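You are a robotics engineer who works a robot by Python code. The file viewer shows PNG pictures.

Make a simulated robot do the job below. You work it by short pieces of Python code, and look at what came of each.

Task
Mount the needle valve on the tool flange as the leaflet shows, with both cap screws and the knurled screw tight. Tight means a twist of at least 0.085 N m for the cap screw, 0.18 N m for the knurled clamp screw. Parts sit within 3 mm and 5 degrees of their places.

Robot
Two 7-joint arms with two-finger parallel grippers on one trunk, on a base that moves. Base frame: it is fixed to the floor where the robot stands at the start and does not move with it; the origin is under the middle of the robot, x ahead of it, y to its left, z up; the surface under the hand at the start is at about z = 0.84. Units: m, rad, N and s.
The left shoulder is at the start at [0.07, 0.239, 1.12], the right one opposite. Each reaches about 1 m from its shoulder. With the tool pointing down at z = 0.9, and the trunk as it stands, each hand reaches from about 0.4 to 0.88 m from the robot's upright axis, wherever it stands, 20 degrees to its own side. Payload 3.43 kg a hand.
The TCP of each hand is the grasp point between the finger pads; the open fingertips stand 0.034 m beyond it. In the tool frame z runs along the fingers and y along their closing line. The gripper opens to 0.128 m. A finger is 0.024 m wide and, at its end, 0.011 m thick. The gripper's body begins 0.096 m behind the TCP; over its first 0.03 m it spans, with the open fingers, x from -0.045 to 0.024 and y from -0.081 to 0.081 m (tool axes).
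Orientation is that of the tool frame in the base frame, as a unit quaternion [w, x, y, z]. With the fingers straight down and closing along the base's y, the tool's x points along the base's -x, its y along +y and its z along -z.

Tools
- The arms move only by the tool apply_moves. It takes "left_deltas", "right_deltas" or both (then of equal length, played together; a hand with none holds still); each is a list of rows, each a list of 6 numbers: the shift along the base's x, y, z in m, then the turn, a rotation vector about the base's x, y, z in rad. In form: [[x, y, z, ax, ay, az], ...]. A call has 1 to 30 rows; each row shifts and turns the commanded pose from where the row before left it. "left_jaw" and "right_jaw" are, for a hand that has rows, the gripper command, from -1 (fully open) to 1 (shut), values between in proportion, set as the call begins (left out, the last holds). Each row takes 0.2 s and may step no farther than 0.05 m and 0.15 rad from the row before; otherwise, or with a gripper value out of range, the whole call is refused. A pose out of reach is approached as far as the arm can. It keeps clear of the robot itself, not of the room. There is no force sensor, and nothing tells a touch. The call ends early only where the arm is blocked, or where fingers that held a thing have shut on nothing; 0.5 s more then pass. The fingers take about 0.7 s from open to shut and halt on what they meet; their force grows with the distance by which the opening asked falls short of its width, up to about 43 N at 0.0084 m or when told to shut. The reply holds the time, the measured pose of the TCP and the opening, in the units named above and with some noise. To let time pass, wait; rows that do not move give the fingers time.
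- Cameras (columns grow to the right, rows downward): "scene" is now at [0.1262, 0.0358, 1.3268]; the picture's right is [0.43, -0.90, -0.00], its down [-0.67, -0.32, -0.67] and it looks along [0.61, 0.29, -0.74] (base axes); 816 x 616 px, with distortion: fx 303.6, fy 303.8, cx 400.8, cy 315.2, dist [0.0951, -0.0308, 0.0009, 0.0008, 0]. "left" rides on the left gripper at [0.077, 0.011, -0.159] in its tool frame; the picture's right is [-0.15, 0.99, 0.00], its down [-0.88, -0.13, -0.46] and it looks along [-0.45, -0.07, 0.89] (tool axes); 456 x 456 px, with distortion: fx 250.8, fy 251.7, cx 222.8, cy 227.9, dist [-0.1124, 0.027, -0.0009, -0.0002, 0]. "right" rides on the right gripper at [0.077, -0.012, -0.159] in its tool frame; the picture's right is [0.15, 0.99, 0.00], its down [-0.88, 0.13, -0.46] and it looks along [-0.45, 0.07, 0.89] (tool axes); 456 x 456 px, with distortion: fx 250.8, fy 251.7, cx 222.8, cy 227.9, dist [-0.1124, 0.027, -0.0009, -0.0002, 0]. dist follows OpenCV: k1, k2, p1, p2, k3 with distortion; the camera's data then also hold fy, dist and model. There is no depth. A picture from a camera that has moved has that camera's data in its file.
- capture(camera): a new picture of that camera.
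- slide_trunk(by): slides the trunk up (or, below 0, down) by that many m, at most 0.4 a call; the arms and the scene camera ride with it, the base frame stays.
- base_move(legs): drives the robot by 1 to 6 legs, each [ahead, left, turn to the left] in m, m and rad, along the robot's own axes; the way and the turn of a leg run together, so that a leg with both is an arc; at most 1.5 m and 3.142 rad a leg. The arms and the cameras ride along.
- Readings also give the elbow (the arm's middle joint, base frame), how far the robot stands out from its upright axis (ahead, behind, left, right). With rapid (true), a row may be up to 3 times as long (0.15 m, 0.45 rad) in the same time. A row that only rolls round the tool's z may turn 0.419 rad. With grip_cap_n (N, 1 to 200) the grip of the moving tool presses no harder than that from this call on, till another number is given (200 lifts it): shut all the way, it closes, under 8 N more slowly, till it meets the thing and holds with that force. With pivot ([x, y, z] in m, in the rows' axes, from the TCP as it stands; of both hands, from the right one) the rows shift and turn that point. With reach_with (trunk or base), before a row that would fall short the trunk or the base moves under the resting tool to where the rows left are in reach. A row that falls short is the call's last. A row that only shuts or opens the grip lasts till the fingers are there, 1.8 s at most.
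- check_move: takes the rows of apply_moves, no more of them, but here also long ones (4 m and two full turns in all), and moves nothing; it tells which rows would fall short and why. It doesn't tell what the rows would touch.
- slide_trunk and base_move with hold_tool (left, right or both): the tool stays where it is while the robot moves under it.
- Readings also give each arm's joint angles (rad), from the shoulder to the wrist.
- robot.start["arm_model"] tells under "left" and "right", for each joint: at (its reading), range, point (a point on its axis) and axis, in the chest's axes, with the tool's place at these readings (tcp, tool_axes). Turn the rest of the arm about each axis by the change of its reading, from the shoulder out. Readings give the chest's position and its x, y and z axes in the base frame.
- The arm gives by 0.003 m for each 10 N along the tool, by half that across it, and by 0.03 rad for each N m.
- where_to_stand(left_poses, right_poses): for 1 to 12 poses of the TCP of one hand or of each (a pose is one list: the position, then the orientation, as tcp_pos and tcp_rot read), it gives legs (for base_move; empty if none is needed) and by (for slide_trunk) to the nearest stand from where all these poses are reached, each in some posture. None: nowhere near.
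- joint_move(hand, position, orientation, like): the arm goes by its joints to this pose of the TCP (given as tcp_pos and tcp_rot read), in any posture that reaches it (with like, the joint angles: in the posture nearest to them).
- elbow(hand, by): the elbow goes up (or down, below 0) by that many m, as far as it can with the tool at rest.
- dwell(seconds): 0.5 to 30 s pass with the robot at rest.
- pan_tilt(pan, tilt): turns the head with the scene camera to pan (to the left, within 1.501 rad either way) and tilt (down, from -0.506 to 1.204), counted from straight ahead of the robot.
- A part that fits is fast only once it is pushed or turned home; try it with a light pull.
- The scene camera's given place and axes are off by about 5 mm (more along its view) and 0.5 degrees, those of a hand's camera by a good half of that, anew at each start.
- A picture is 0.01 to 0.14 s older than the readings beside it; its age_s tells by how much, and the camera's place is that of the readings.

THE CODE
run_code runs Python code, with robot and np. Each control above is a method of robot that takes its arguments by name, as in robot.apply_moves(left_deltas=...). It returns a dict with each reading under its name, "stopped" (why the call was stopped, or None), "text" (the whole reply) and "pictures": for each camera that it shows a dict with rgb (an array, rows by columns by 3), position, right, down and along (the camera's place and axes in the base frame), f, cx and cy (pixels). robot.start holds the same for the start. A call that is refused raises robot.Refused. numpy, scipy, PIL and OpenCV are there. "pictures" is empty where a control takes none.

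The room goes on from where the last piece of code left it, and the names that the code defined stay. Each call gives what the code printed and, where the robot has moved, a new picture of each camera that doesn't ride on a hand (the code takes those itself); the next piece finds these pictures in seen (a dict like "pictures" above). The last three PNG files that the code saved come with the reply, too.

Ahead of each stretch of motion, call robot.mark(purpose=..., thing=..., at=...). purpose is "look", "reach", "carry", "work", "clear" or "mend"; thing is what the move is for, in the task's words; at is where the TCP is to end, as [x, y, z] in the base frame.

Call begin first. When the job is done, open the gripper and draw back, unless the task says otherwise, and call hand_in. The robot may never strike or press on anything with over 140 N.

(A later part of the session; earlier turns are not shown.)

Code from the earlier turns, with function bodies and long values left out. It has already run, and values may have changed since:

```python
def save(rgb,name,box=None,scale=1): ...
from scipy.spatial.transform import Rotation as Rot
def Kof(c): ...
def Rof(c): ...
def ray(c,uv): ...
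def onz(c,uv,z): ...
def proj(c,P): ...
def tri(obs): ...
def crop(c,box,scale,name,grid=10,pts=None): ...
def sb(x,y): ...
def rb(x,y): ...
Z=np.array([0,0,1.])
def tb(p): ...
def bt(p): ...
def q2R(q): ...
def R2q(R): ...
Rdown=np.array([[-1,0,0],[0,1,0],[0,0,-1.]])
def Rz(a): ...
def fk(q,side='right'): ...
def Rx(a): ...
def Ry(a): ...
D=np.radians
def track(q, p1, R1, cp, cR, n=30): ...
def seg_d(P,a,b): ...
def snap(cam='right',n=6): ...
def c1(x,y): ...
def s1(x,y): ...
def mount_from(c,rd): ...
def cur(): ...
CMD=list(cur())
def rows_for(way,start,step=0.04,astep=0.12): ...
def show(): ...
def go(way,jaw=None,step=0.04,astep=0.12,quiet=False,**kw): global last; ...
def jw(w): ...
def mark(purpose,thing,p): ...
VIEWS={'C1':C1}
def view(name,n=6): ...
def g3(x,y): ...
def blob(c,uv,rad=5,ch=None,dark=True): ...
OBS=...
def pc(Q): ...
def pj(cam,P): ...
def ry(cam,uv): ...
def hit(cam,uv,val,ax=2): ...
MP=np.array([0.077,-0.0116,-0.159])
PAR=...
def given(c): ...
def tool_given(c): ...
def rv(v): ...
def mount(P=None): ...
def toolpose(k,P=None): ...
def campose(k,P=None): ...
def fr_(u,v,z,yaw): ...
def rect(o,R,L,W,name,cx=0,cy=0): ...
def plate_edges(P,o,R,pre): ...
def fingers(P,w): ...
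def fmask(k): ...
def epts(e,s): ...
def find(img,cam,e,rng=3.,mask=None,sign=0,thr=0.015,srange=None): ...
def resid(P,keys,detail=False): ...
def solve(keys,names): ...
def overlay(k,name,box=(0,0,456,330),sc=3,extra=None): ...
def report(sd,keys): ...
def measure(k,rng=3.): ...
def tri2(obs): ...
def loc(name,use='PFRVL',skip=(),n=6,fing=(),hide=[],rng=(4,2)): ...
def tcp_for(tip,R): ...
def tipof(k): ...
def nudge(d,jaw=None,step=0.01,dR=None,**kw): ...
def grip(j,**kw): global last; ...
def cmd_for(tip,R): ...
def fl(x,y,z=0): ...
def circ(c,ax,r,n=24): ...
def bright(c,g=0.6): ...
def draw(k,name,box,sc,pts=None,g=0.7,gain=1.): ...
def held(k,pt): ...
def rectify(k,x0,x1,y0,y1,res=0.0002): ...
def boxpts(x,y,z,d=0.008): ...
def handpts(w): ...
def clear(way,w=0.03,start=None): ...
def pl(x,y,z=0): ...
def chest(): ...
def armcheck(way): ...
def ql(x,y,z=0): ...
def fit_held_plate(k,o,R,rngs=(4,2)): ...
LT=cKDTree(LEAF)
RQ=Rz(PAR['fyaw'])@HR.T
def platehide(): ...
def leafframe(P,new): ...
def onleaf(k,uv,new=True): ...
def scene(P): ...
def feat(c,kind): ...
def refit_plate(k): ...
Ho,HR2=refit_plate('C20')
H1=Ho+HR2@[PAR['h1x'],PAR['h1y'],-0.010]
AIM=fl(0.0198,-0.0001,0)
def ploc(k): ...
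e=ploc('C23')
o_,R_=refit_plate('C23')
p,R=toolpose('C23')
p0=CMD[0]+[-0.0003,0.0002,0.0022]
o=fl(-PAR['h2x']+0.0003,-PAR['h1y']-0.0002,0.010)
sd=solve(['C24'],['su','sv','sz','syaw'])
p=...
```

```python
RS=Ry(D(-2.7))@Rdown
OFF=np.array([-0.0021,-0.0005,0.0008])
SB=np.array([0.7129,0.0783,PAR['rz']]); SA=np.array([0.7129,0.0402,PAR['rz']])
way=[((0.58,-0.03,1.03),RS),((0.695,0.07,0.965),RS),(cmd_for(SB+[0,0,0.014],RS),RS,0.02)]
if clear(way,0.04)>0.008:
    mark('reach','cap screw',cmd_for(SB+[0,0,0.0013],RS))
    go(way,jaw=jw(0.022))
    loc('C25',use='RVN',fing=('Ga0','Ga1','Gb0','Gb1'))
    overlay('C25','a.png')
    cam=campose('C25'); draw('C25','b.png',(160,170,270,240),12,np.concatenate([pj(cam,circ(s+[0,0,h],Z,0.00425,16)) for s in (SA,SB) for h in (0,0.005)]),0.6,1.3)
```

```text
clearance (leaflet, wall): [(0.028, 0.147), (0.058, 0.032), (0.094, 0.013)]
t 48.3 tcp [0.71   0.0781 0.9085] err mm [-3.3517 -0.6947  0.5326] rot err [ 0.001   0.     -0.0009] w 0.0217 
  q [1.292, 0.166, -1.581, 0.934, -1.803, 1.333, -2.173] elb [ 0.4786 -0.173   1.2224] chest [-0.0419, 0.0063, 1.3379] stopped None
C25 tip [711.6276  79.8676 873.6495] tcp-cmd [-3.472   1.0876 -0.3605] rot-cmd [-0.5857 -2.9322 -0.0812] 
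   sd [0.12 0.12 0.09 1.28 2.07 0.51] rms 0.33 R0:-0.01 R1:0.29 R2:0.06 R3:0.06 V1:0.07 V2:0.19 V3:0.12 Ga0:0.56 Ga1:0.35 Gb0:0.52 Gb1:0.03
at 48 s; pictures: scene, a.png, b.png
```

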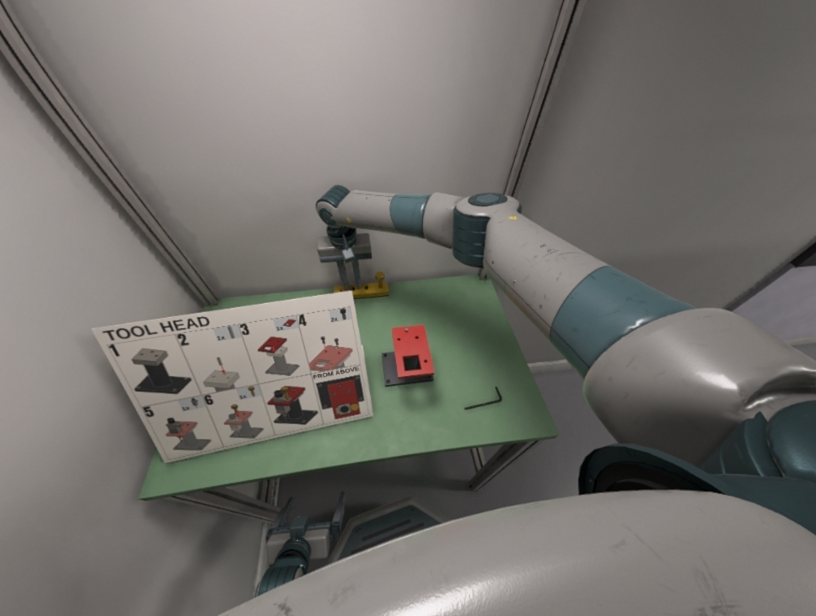

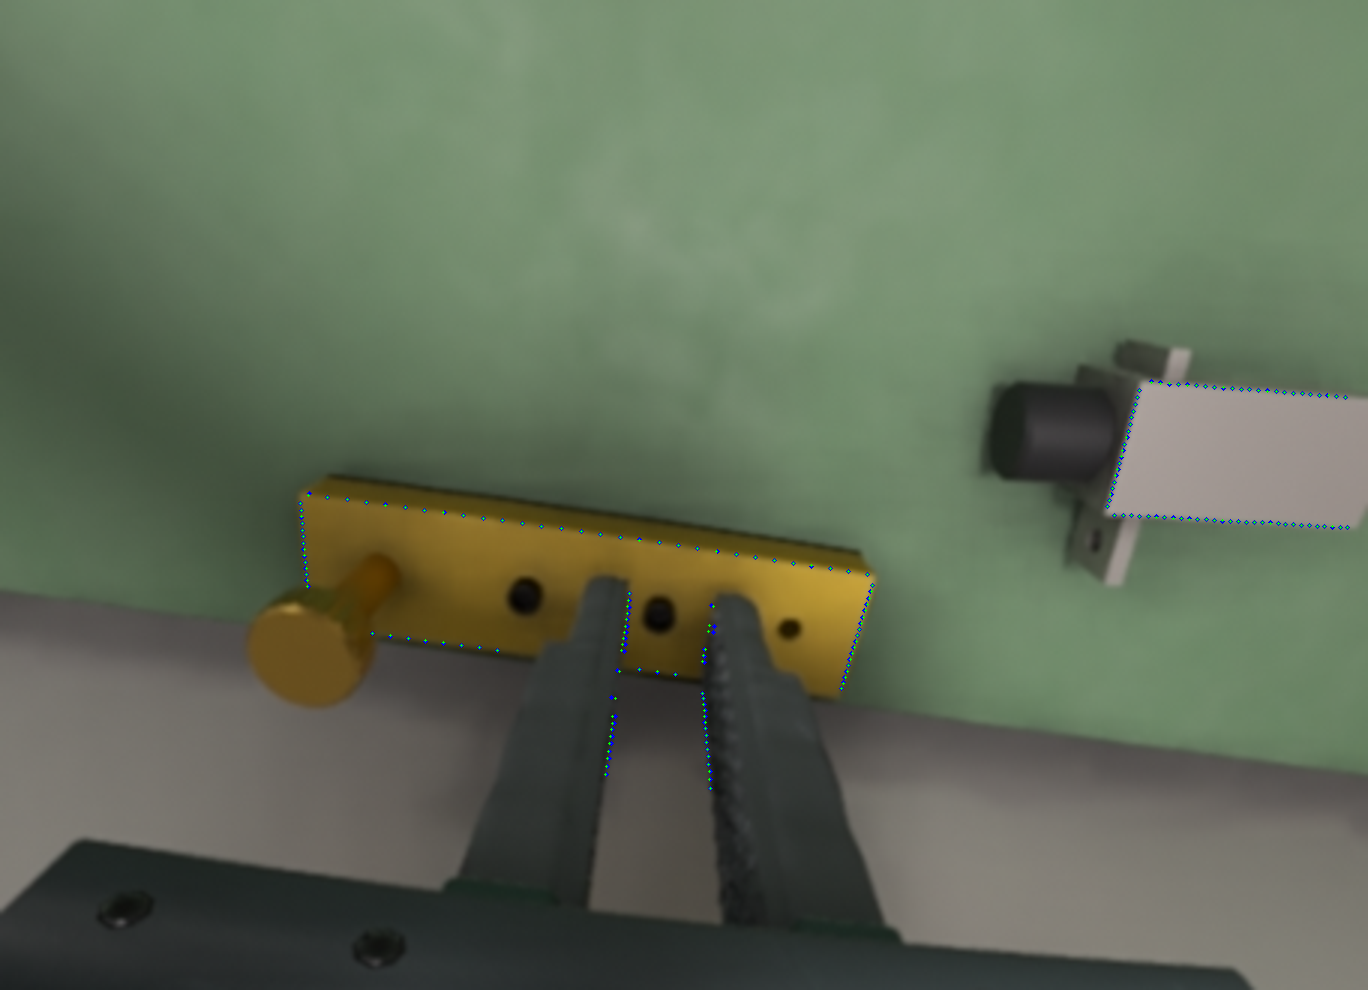

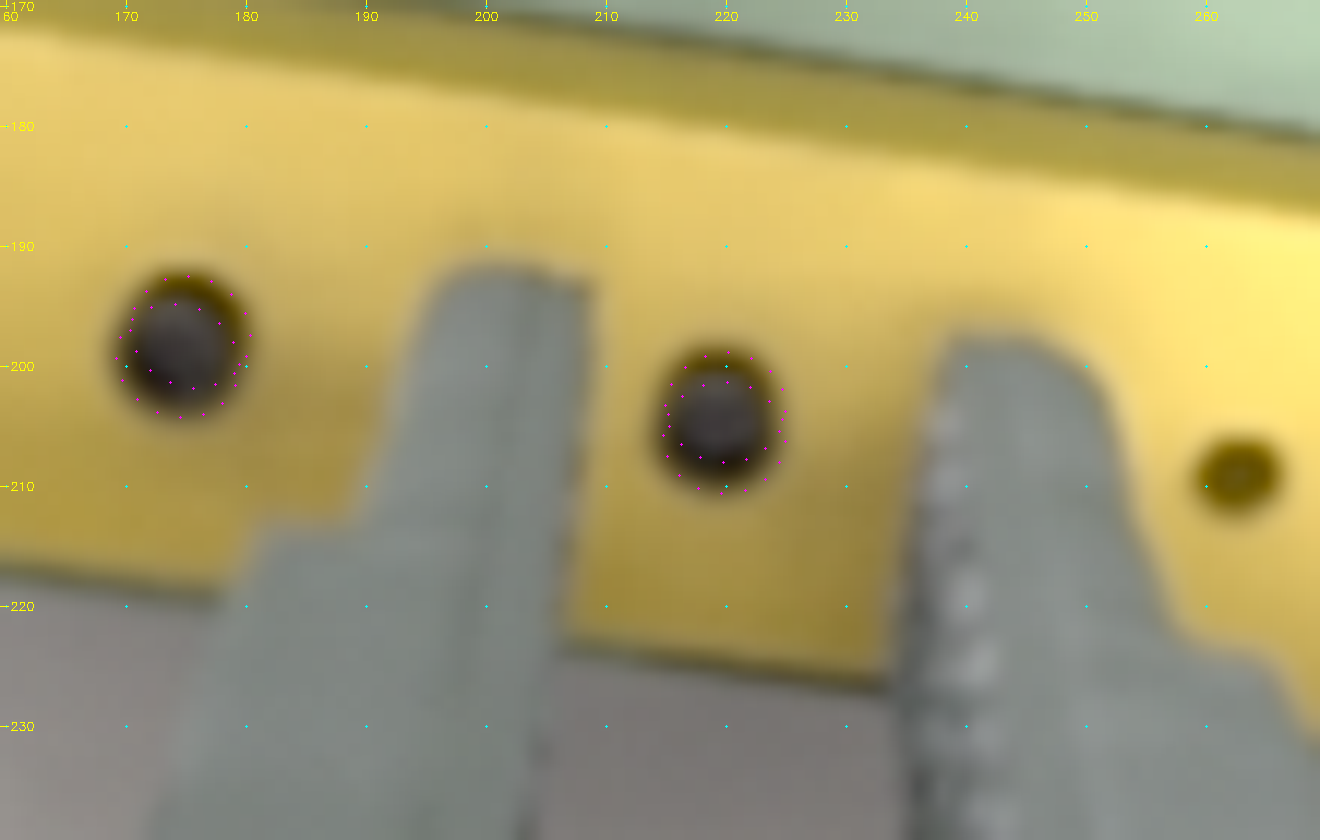

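```python
def headpos(k,guess,rad=8.5):
    cam=campose(k); uv=blob(VIEWS[k],pj(cam,guess),rad,0); return hit(cam,uv,guess[2])
SBc=headpos('C25',SB+[0,0,0.003]); SAc=headpos('C25',SA+[0,0,0.003]); print(SBc,SAc)
nudge(SBc+[0,0,-0.003+0.0015]-tipof('C25'),step=0.005)
loc('C26',use='RV')
SBc=headpos('C26',SBc); e=tipof('C26')-SBc; print('tip - head centre',e*1e3)
draw('C26','a.png',(170,170,280,250),10,None,0.6,1.3)
if abs(e[0])<0.001 and abs(e[1])<0.001 and e[2]<-0.0005:
    grip(1); loc('C27',use='RV'); draw('C27','b.png',(170,170,280,250),10,None,0.6,1.3)
```

```text
[0.7126 0.0778 0.8638] [0.7128 0.0402 0.8638]
t 50.0 tcp [0.7118 0.0763 0.8957] err mm [-2.6053 -0.3781 -0.9231] rot err [ 0.001   0.     -0.0009] w 0.0217 
  q [1.278, 0.159, -1.585, 0.909, -1.806, 1.316, -2.189] elb [ 0.4785 -0.1736  1.2157] chest [-0.0418, 0.0063, 1.3379] stopped None
C26 tip [713.5743  77.3005 862.6396] tcp-cmd [-2.5995  0.627  -0.0296] rot-cmd [-0.4109 -4.9624 -0.6418] 
   sd [0.1  0.11 0.09 1.28 2.31 0.54] rms 0.17 R0:0.02 R1:0.27 R2:0.08 R3:0.05 V1:0.07 V2:0.17 V3:0.12
tip - head centre [ 0.8944 -0.7114 -1.1655]
width 0.0082 None 50.5
C27 tip [713.5351  77.6309 863.0326] tcp-cmd [-2.6475  0.9215  0.363 ] rot-cmd [ 0.6329 -5.22   -0.3543] 
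   sd [0.11 0.11 0.09 1.37 2.33 0.55] rms 0.17 R0:0.01 R1:0.28 R2:0.08 R3:0.06 V1:0.06 V2:0.17 V3:0.12
at 51 s; pictures: scene, a.png, b.png
```

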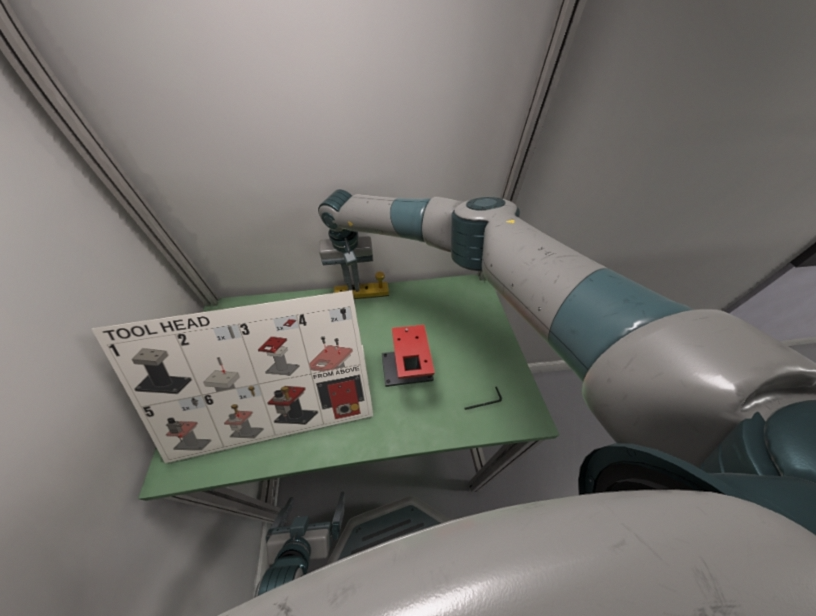

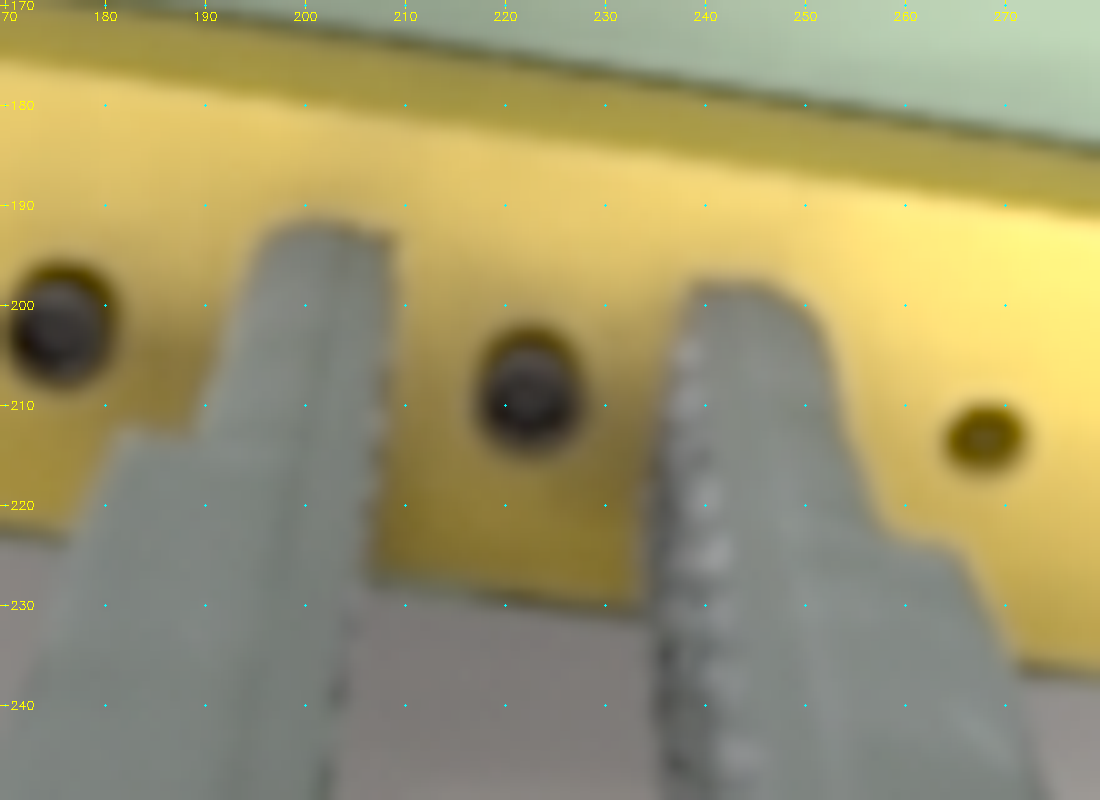

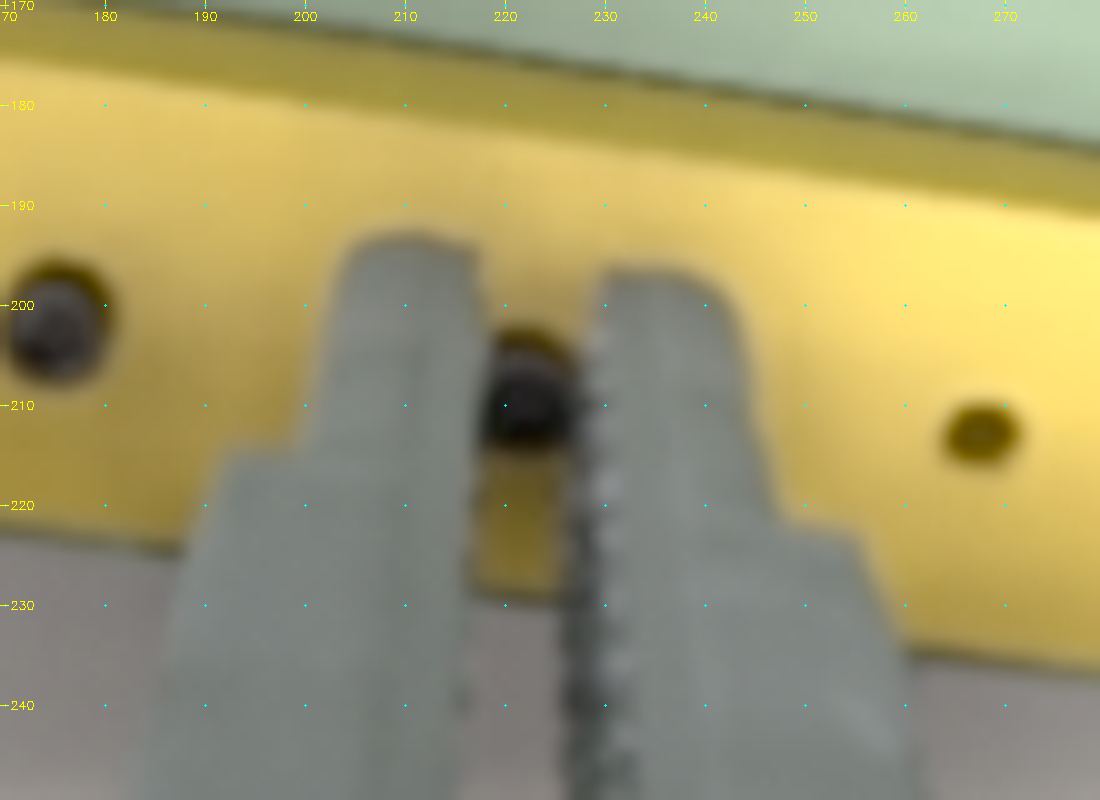

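```python
def sl(x,y,z=0): return np.array([PAR['su'],PAR['sv'],PAR['sz']])+Rz(PAR['syaw'])@[x,y,z]
def sh(i,z=0): return sl(PAR['h%dx'%i],PAR['h%dy'%i],z)
p,R=toolpose('C27'); SC_H=R.T@(SBc-[0,0,0.003]-p); SC_H[1]=0; SC_AX=R.T@[0,0,-1]; SC_TIP=SC_H+0.016*SC_AX; print(SC_H,SC_AX)
print('holes vs flange',(sh(2)-fl(0,-0.02))*1e3,(sh(3)-fl(0,0.02))*1e3)
OFF=np.array([-0.0022,-0.002,0.0004])
tgt=sh(2,0.005)-RS@SC_TIP-OFF
p0=CMD[0].copy()
way=[(p0+[0,0,0.026],RS,0.009),(p0+[-0.02,-0.005,0.075],RS),((0.60,-0.03,1.04),RS),((0.49,-0.062,1.05),RS),(tgt+[0.004,0,0.012],RS,0.025),(tgt,RS,0.01)]
clear(way,0.01)
for i in (2,3):
    t_=sh(i,0.0015)+[0,0,0.034]; print(i,min(LT.query(t_+handpts(0.02)@(Rz(a)@Rdown).T)[0].min() for a in np.arange(0,6.3,0.05)))
mark('carry','cap screw',tgt-[0,0,0.015])
go(way)
loc('C28',use='NEKTS',skip=('N0','Sh1','Sh2'),rng=(3,1.5))
print('screw tip - hole',(held('C28',SC_TIP)-sh(2))*1e3)
overlay('C28','a.png'); draw('C28','b.png',(190,175,260,235),15,np.r_[pj(mount(),circ(SC_TIP,SC_AX,0.0025,12)),pj(mount(),circ(SC_H-0.005*SC_AX,SC_AX,0.00425,12))],0.6,1.5)
```

```text
[0.001  0.     0.0362] [ 0.0523 -0.0006  0.9986]
holes vs flange [ 0.1736  0.5047 10.1331] [ 0.3314  0.3454 10.1331]
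clearance (leaflet, wall): [(0.111, 0.012), (0.094, 0.012), (0.069, 0.032), (0.047, 0.127), (0.054, 0.237), (0.047, 0.272)]
2 0.03711094051792212
3 0.0012951093638750256
t 54.3 tcp [ 0.4484 -0.0649  1.0322] err mm [-1.7342 -2.2774  0.5275] rot err [ 0.001   0.     -0.0009] w 0.0082 
  q [1.377, 0.721, -1.555, 2.251, -1.801, 1.581, -1.445] elb [ 0.4478 -0.4011  1.2776] chest [-0.0415, 0.0033, 1.3387] stopped None
C28 tip [450.1945 -64.3279 998.4847] tcp-cmd [-1.5204 -1.6871  0.7756] rot-cmd [ 0.665   0.7128 -1.1569] 
   sd [0.04 0.04 0.07 0.22 0.29 0.16] rms 0.16 N1:0.03 S1:-0.15 S2:0.04 S3:-0.04 Sw0:0.20 Sw1:0.33 Sw2:0.12 Sw3:0.20 Sh3:0.24 Sh4:0.01 E0:0.03 E1:-0.03 E2:-0.00 E3:-0.01 E4:-0.01 E5:-0.06 E6:0.04 E7:0.02 K0a:-0.04 K0b:-0.01 K1a:-0.01 K1b:0.12 T0:-0.00 T1:0.04
screw tip - hole [0.6424 0.3469 5.3751]
at 54 s; pictures: scene, a.png, b.png
```

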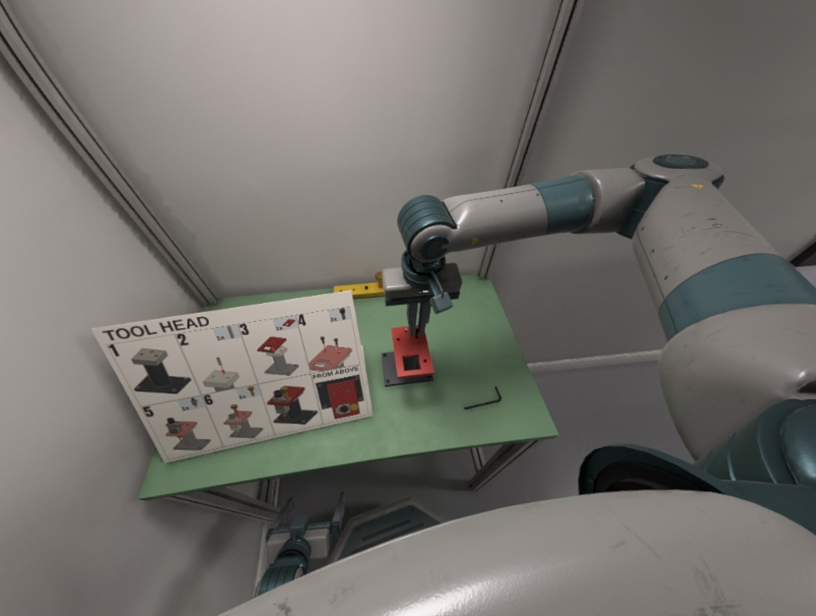

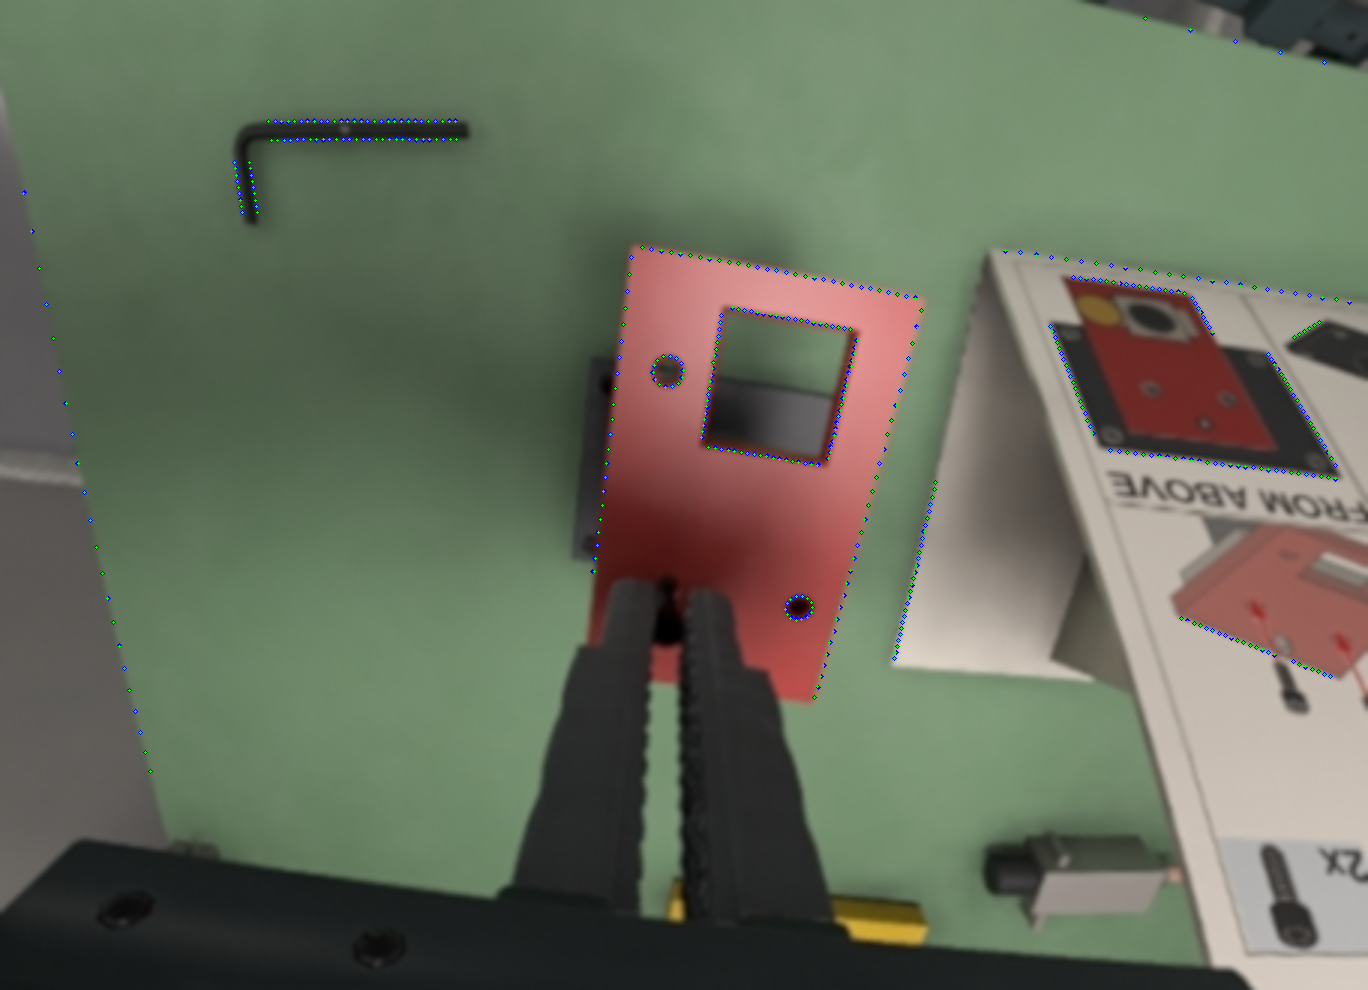

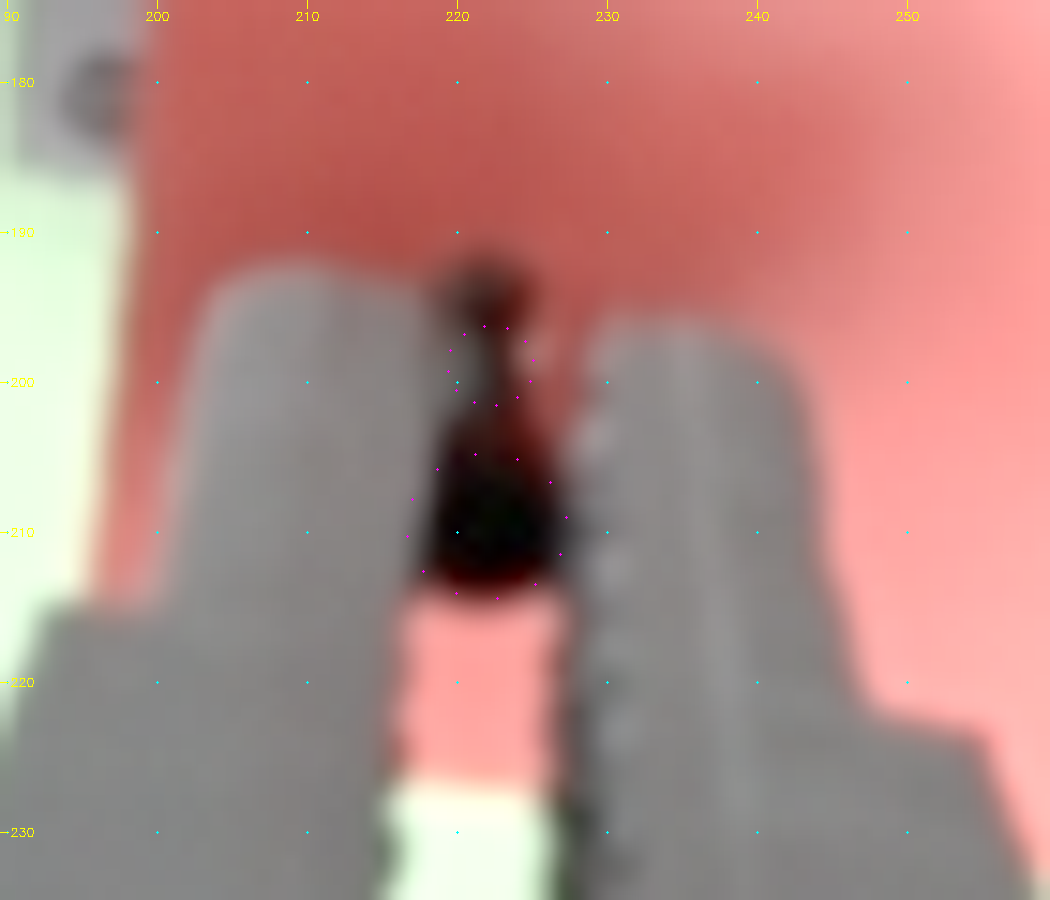

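```python
AX2=0.5*(sh(2)+fl(0,-0.02)); AX2[2]=PAR['sz']
e=held('C28',SC_TIP)-AX2; p0=CMD[0]-e
go([(p0+[0,0,0.003],RS),(p0+[0,0,-0.0125],RS,0.003)])
def sloc(k,pt=None,ax=None):
    loc(k,use='NEKTS',skip=('N0','Sh1','Sh2','Sh3'),rng=(3,1.5))
    if pt is not None: print('  point - hole',(held(k,pt)-ax)*1e3)
sloc('C29',SC_TIP,AX2)
draw('C29','b.png',(190,175,260,235),15,pj(mount(),circ(SC_H-0.005*SC_AX,SC_AX,0.00425,12)),0.6,1.5)
```

```text
t 56.0 tcp [ 0.4482 -0.0641  1.0162] err mm [-1.2035 -0.8412  2.4026] rot err [ 0.003  -0.0003 -0.0028] w 0.0082 
  q [1.347, 0.723, -1.571, 2.244, -1.843, 1.564, -1.449] elb [ 0.4421 -0.4025  1.2637] chest [-0.0424, 0.0054, 1.3386] stopped None
C29 tip [448.9447 -64.9689 982.3245] tcp-cmd [-2.0919 -1.7933  2.488 ] rot-cmd [ 2.546  -0.7825 -0.8608] 
   sd [0.03 0.04 0.07 0.2  0.28 0.16] rms 0.15 N1:0.02 S1:-0.19 S2:0.05 S3:0.02 Sw0:0.21 Sw1:0.33 Sw2:0.07 Sw3:0.19 Sh4:0.01 E0:0.02 E1:-0.03 E2:0.02 E3:-0.01 E4:0.01 E5:-0.04 E6:0.06 E7:0.03 K0a:-0.02 K0b:-0.02 K1a:0.02 K1b:0.09 T0:-0.05 T1:0.01
  point - hole [ -0.4934  -0.0079 -10.7865]
at 56 s; pictures: scene, b.png
```

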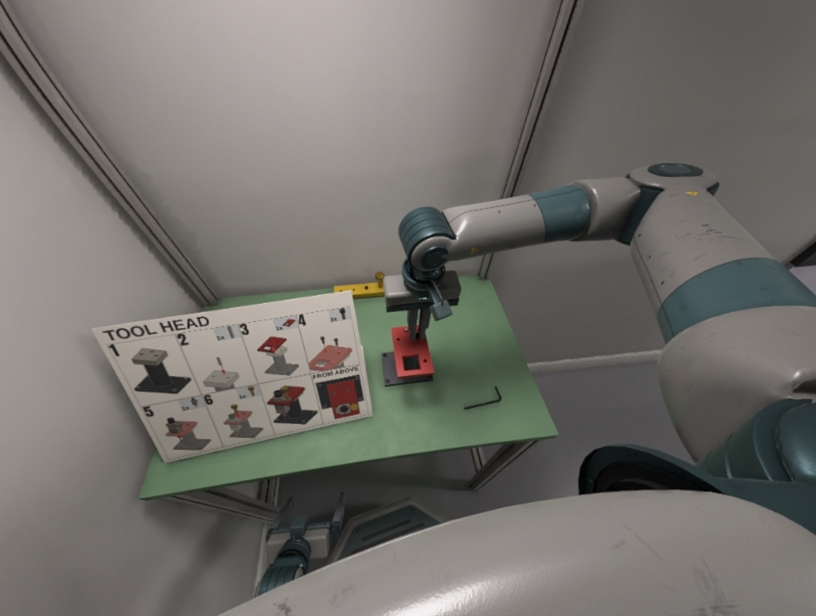

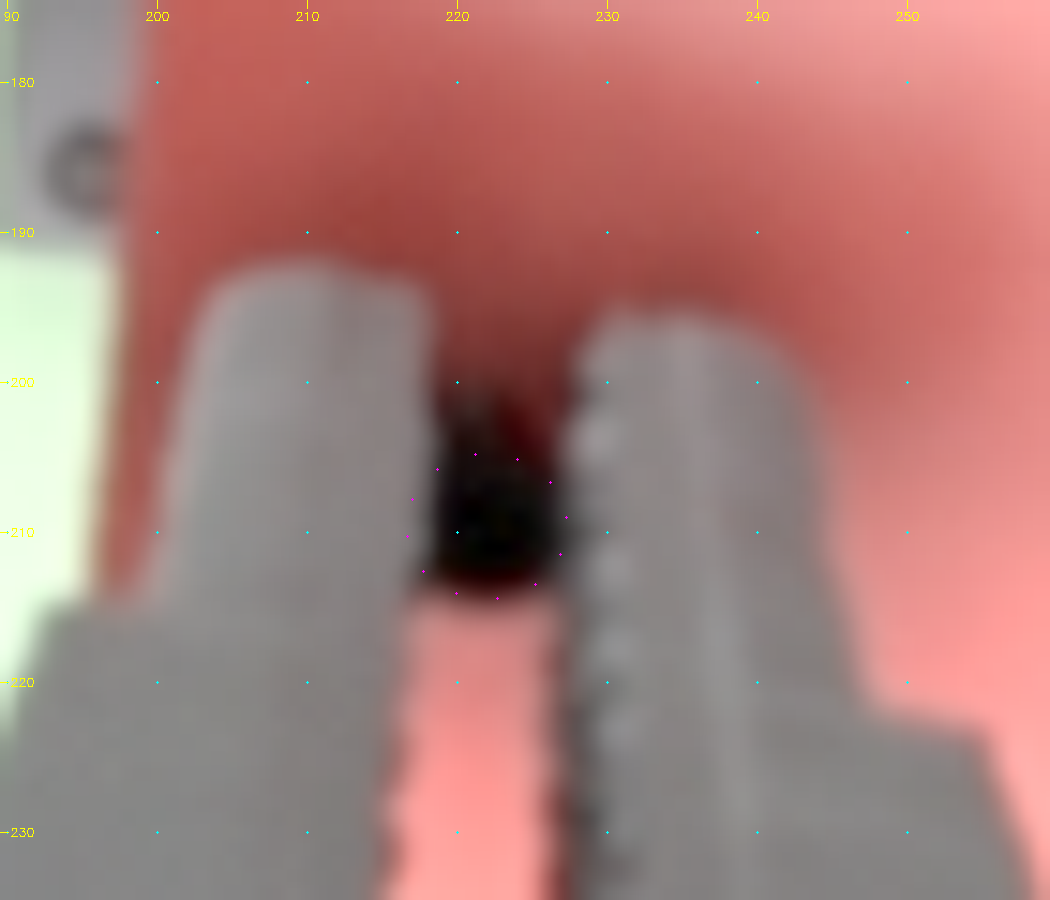

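```python
def turn_about(pt,ang,dz=0.,d=(0,0),astep=0.147,**kw):
    n=int(np.ceil(abs(ang)/astep)); p,R=CMD; c=p+R@pt; way=[]
    for s in np.linspace(0,1,n+1)[1:]:
        R1=Rz(-ang*s)@R; way.append((c+np.array([d[0],d[1],dz])*s-R1@pt,R1))
    return go(way,astep=0.42,**kw)
def shadow_of_plate(k):
    return [pj(campose(k),np.array([sl(a*0.06,b*0.037) for a,b in [(1,1),(1,-1),(-1,-1),(-1,1)]]))]
def rloc(k,pt=None,ax=None,use='SKTRV',skip=('Sh1','Sh2','Sh3','R3')):
    loc(k,use=use,skip=skip,rng=(3,1.5),n=4)
    if pt is not None: print('  point - hole',(held(k,pt)-ax)*1e3)
mark('work','cap screw',CMD[0])
turn_about(SC_H,2.2,-0.0003,(0.0003,0))
rloc('C30',SC_H,AX2)
overlay('C30','a.png')
```

```text
t 59.6 tcp [ 0.4494 -0.0637  1.0148] err mm [-1.4424 -1.0723  1.3026] rot err [-0.0006 -0.0013 -0.0008] w 0.0082 
  q [1.216, 0.688, -1.391, 2.178, -1.796, 1.719, 0.682] elb [ 0.4397 -0.3947  1.2228] chest [-0.042, 0.0059, 1.3388] stopped None
C30 tip [448.3397 -65.5318 981.9987] tcp-cmd [-1.6221 -1.7327  2.4702] rot-cmd [ 4.8006 -0.8309  0.5656] 
   sd [0.06 0.07 0.07 0.48 0.34 0.76] rms 0.42 R2:-0.02 S0:-0.08 S1:-0.24 S2:-0.18 S3:-0.24 Sw0:0.49 Sw1:0.46 Sw2:0.85 Sw3:0.50 Sh4:0.24 T0:-0.01 T1:-0.01
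  point - hole [0.3494 0.104  4.8921]
at 60 s; pictures: scene, a.png
```

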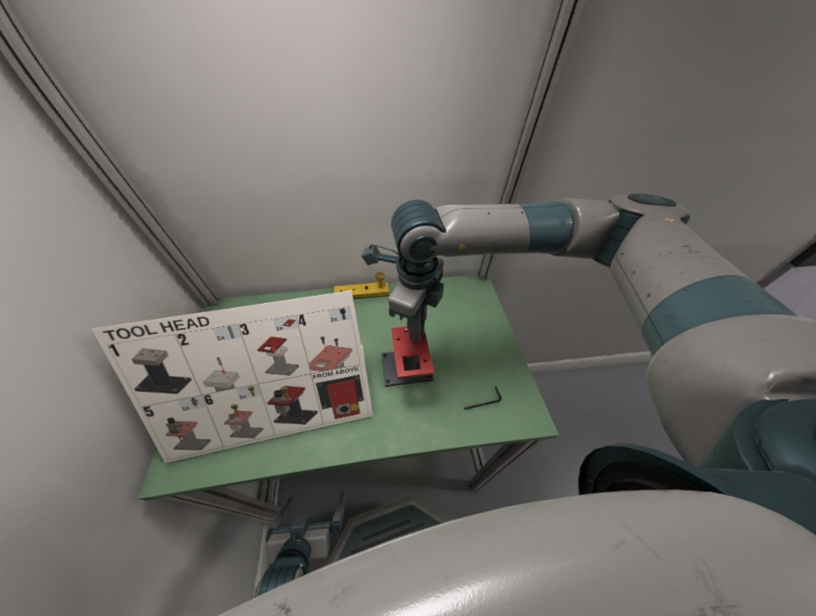

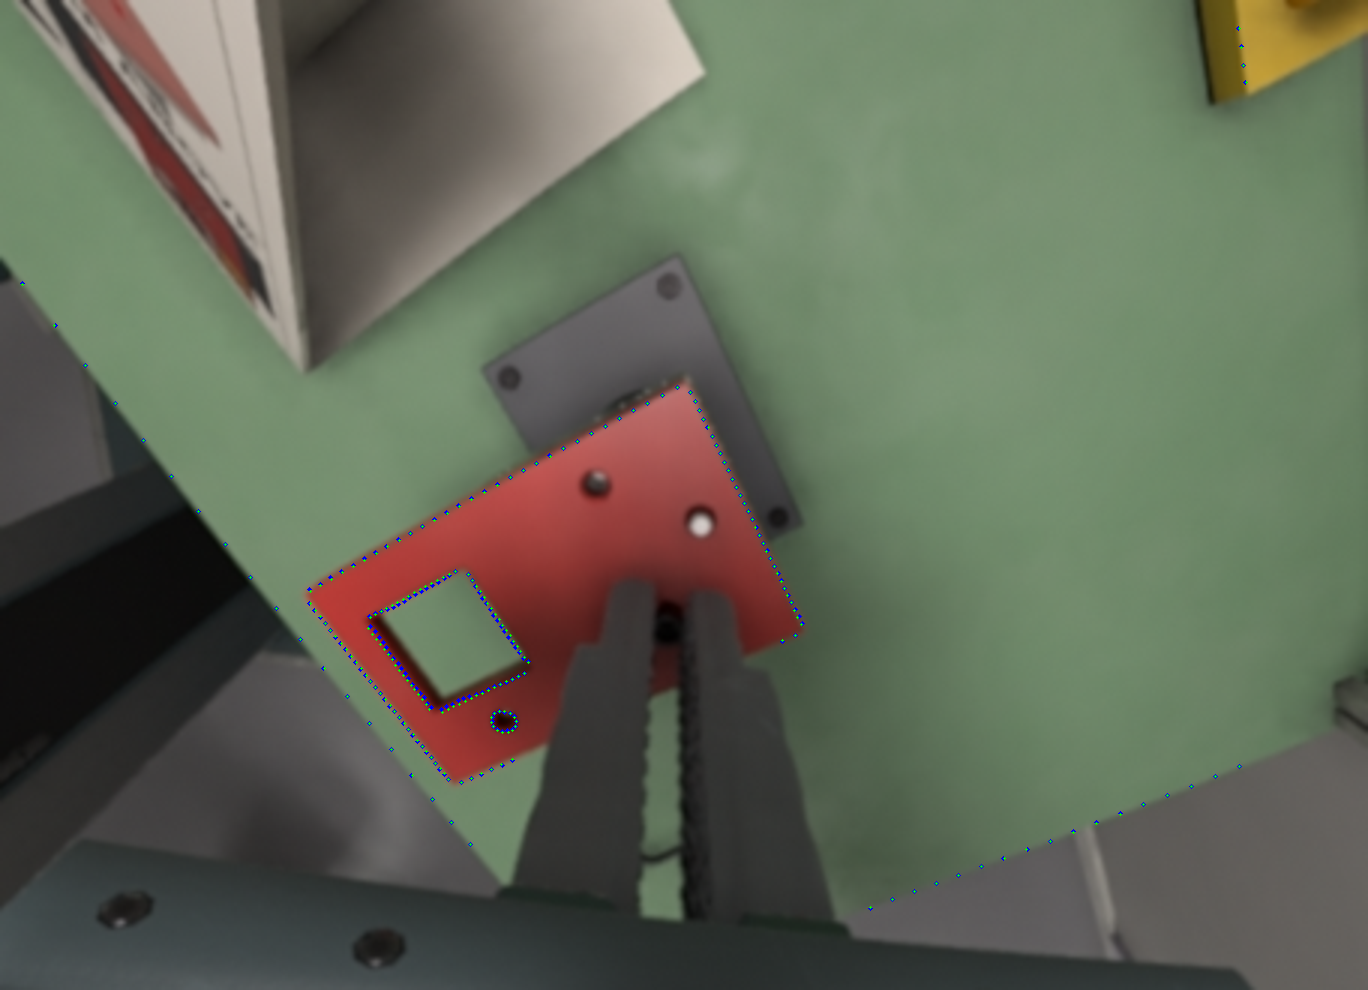

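```python
S3=snap('scene',2)
def tool_hit(S,uv,val,ax,pose):
    p,R=pose; o=R.T@(tb(S['position'])-p); d=R.T@tb(ray(S,uv)); return o+d*(val-o[ax])/d[ax]
p,R=toolpose('C30')
pts=[MP,[0,0,-0.236],[0,0,-0.096],[0,0,0.034],[-0.045,0,-0.096],[-0.045,0,-0.126],[0,0.081,-0.096],[0,-0.081,-0.096]]
crop(S3,(345,190,475,345),8,'a.png',10,proj(S3,bt(p+np.array(pts)@R.T)))
print(robot.check_move(right_deltas=[[0,0,0,0,0,-0.147]]*15)['text'])
```

```text
every row is in reach
at 60 s; pictures: scene, a.png
```

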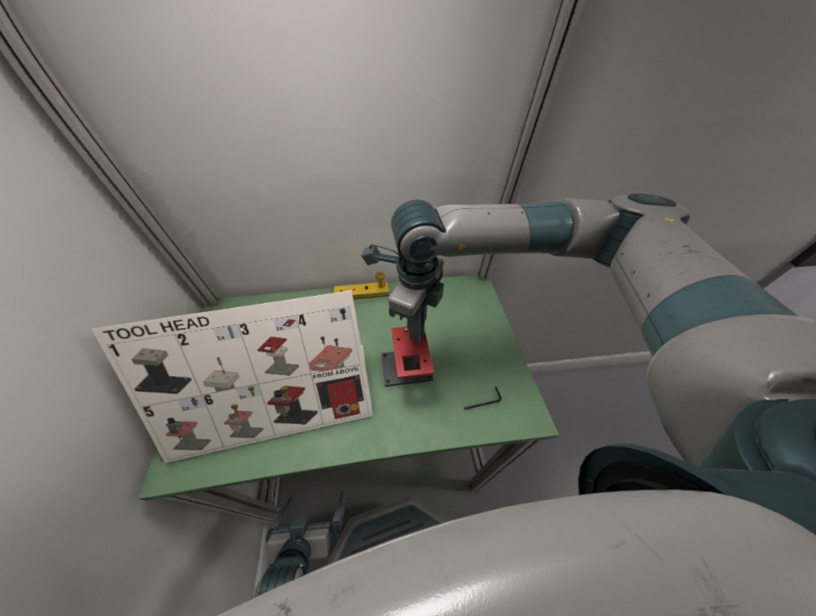

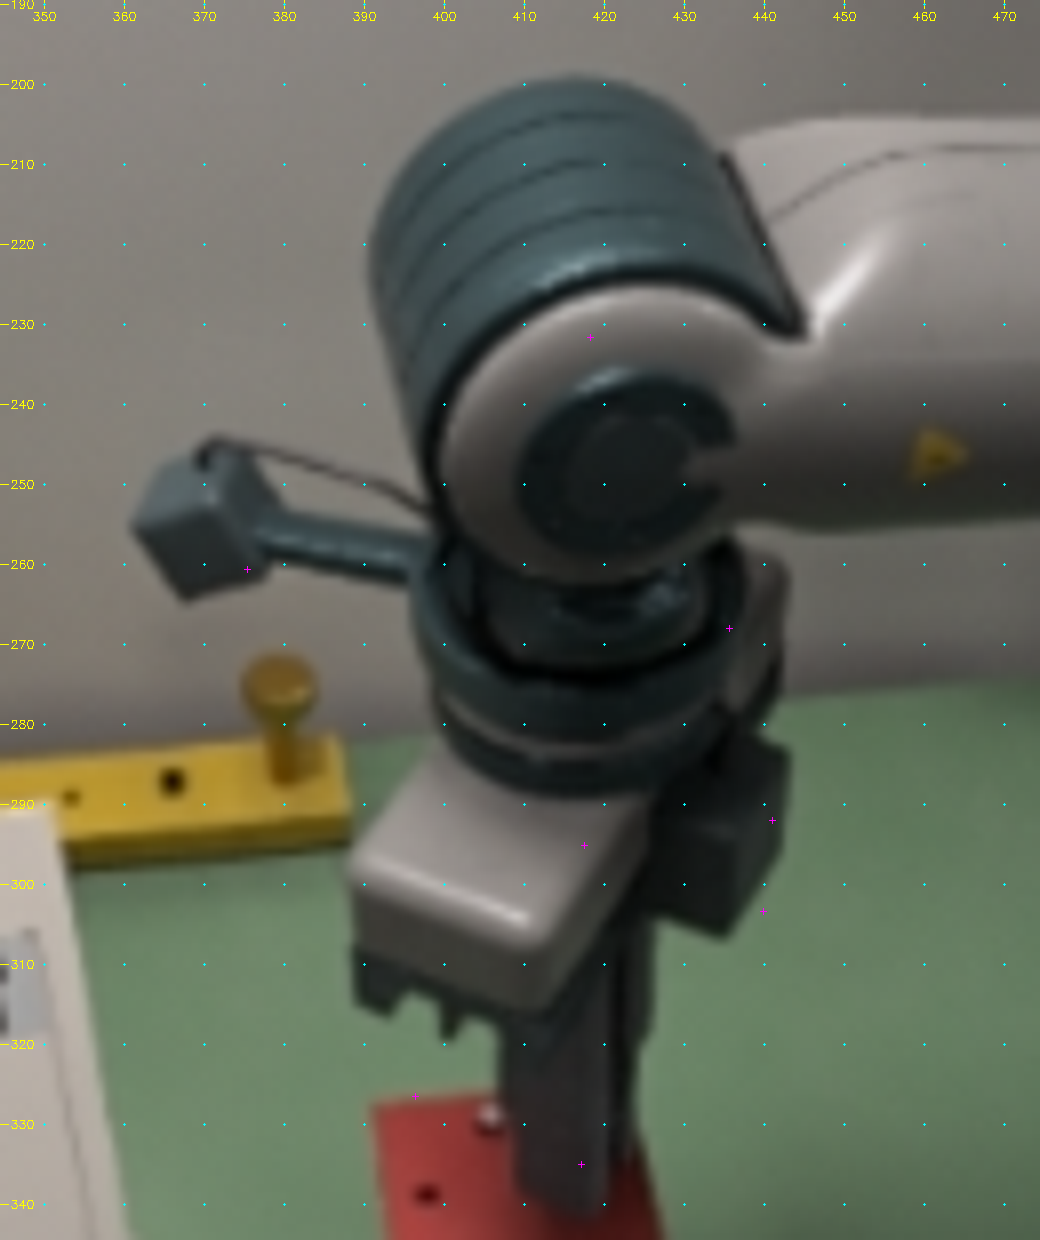

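```python
def handpts(w):
    return np.concatenate([boxpts((-.024,.024),(-max(.074,w/2+.017),max(.074,w/2+.017)),(-.145,-.096),.005),boxpts((-.045,-.024),(-.025,.025),(-.145,-.096)),boxpts((.05,.107),(-.033,.009),(-.185,-.14)),boxpts((-.012,.012),(w/2,w/2+.016),(-.096,.034)),boxpts((-.012,.012),(-w/2-.016,-w/2),(-.096,.034))]+[circ(np.array([0,0,z]),Z,0.058) for z in (-.2,-.24,-.28)])
turn_about(SC_H,1.88,-0.00024)
rloc('C31',SC_H,AX2,use='SKTRN')
nudge([0,0,0.0032],step=0.002)
rloc('C32',SC_H,AX2,use='SKTRN')
overlay('C32','a.png')
```

```text
t 62.6 tcp [ 0.449  -0.0663  1.0157] err mm [-1.8334 -2.4271  2.4426] rot err [ 0.0045 -0.0027  0.0017] w 0.0082 
  q [1.063, 0.707, -1.201, 2.199, -1.847, 1.768, 2.494] elb [ 0.4181 -0.404   1.1796] chest [-0.0415, 0.0052, 1.3403] stopped None
C31 tip [447.5925 -64.3565 981.3046] tcp-cmd [-2.6451 -1.8566  2.0142] rot-cmd [ 1.9041 -9.1865  3.8012] 
   sd [0.09 0.08 0.07 0.42 0.46 0.34] rms 0.34 R2:-0.19 N0:-0.32 N1:-0.02 S0:-0.02 S1:-0.09 S2:-0.24 S3:-0.14 Sh4:0.47 K0a:0.09 K0b:-0.09 K1a:0.08 K1b:0.05 T0:-0.06 T1:-0.18
  point - hole [-0.374  -0.1255  4.1976]
t 63.0 tcp [ 0.449  -0.0663  1.0157] err mm [-1.8334 -2.4271 -0.7574] rot err [ 0.0041  0.0001 -0.0002] w 0.0082 
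  q [1.063, 0.709, -1.201, 2.199, -1.845, 1.766, 2.496] elb [ 0.4181 -0.404   1.1796] chest [-0.0413, 0.0054, 1.3402] stopped None
C32 tip [447.6725 -64.3372 981.3447] tcp-cmd [-2.5545 -1.8639 -1.147 ] rot-cmd [ 2.5736 -8.6834 -1.0026] 
   sd [0.09 0.08 0.07 0.46 0.46 0.34] rms 0.32 R2:-0.19 N0:-0.29 N1:-0.06 S0:-0.05 S1:-0.11 S2:-0.23 S3:-0.08 Sh4:0.40 K0a:0.10 K0b:-0.10 K1a:0.04 K1b:0.10 T0:-0.06
  point - hole [-0.2985 -0.1072  4.2369]
at 63 s; pictures: scene, a.png
```

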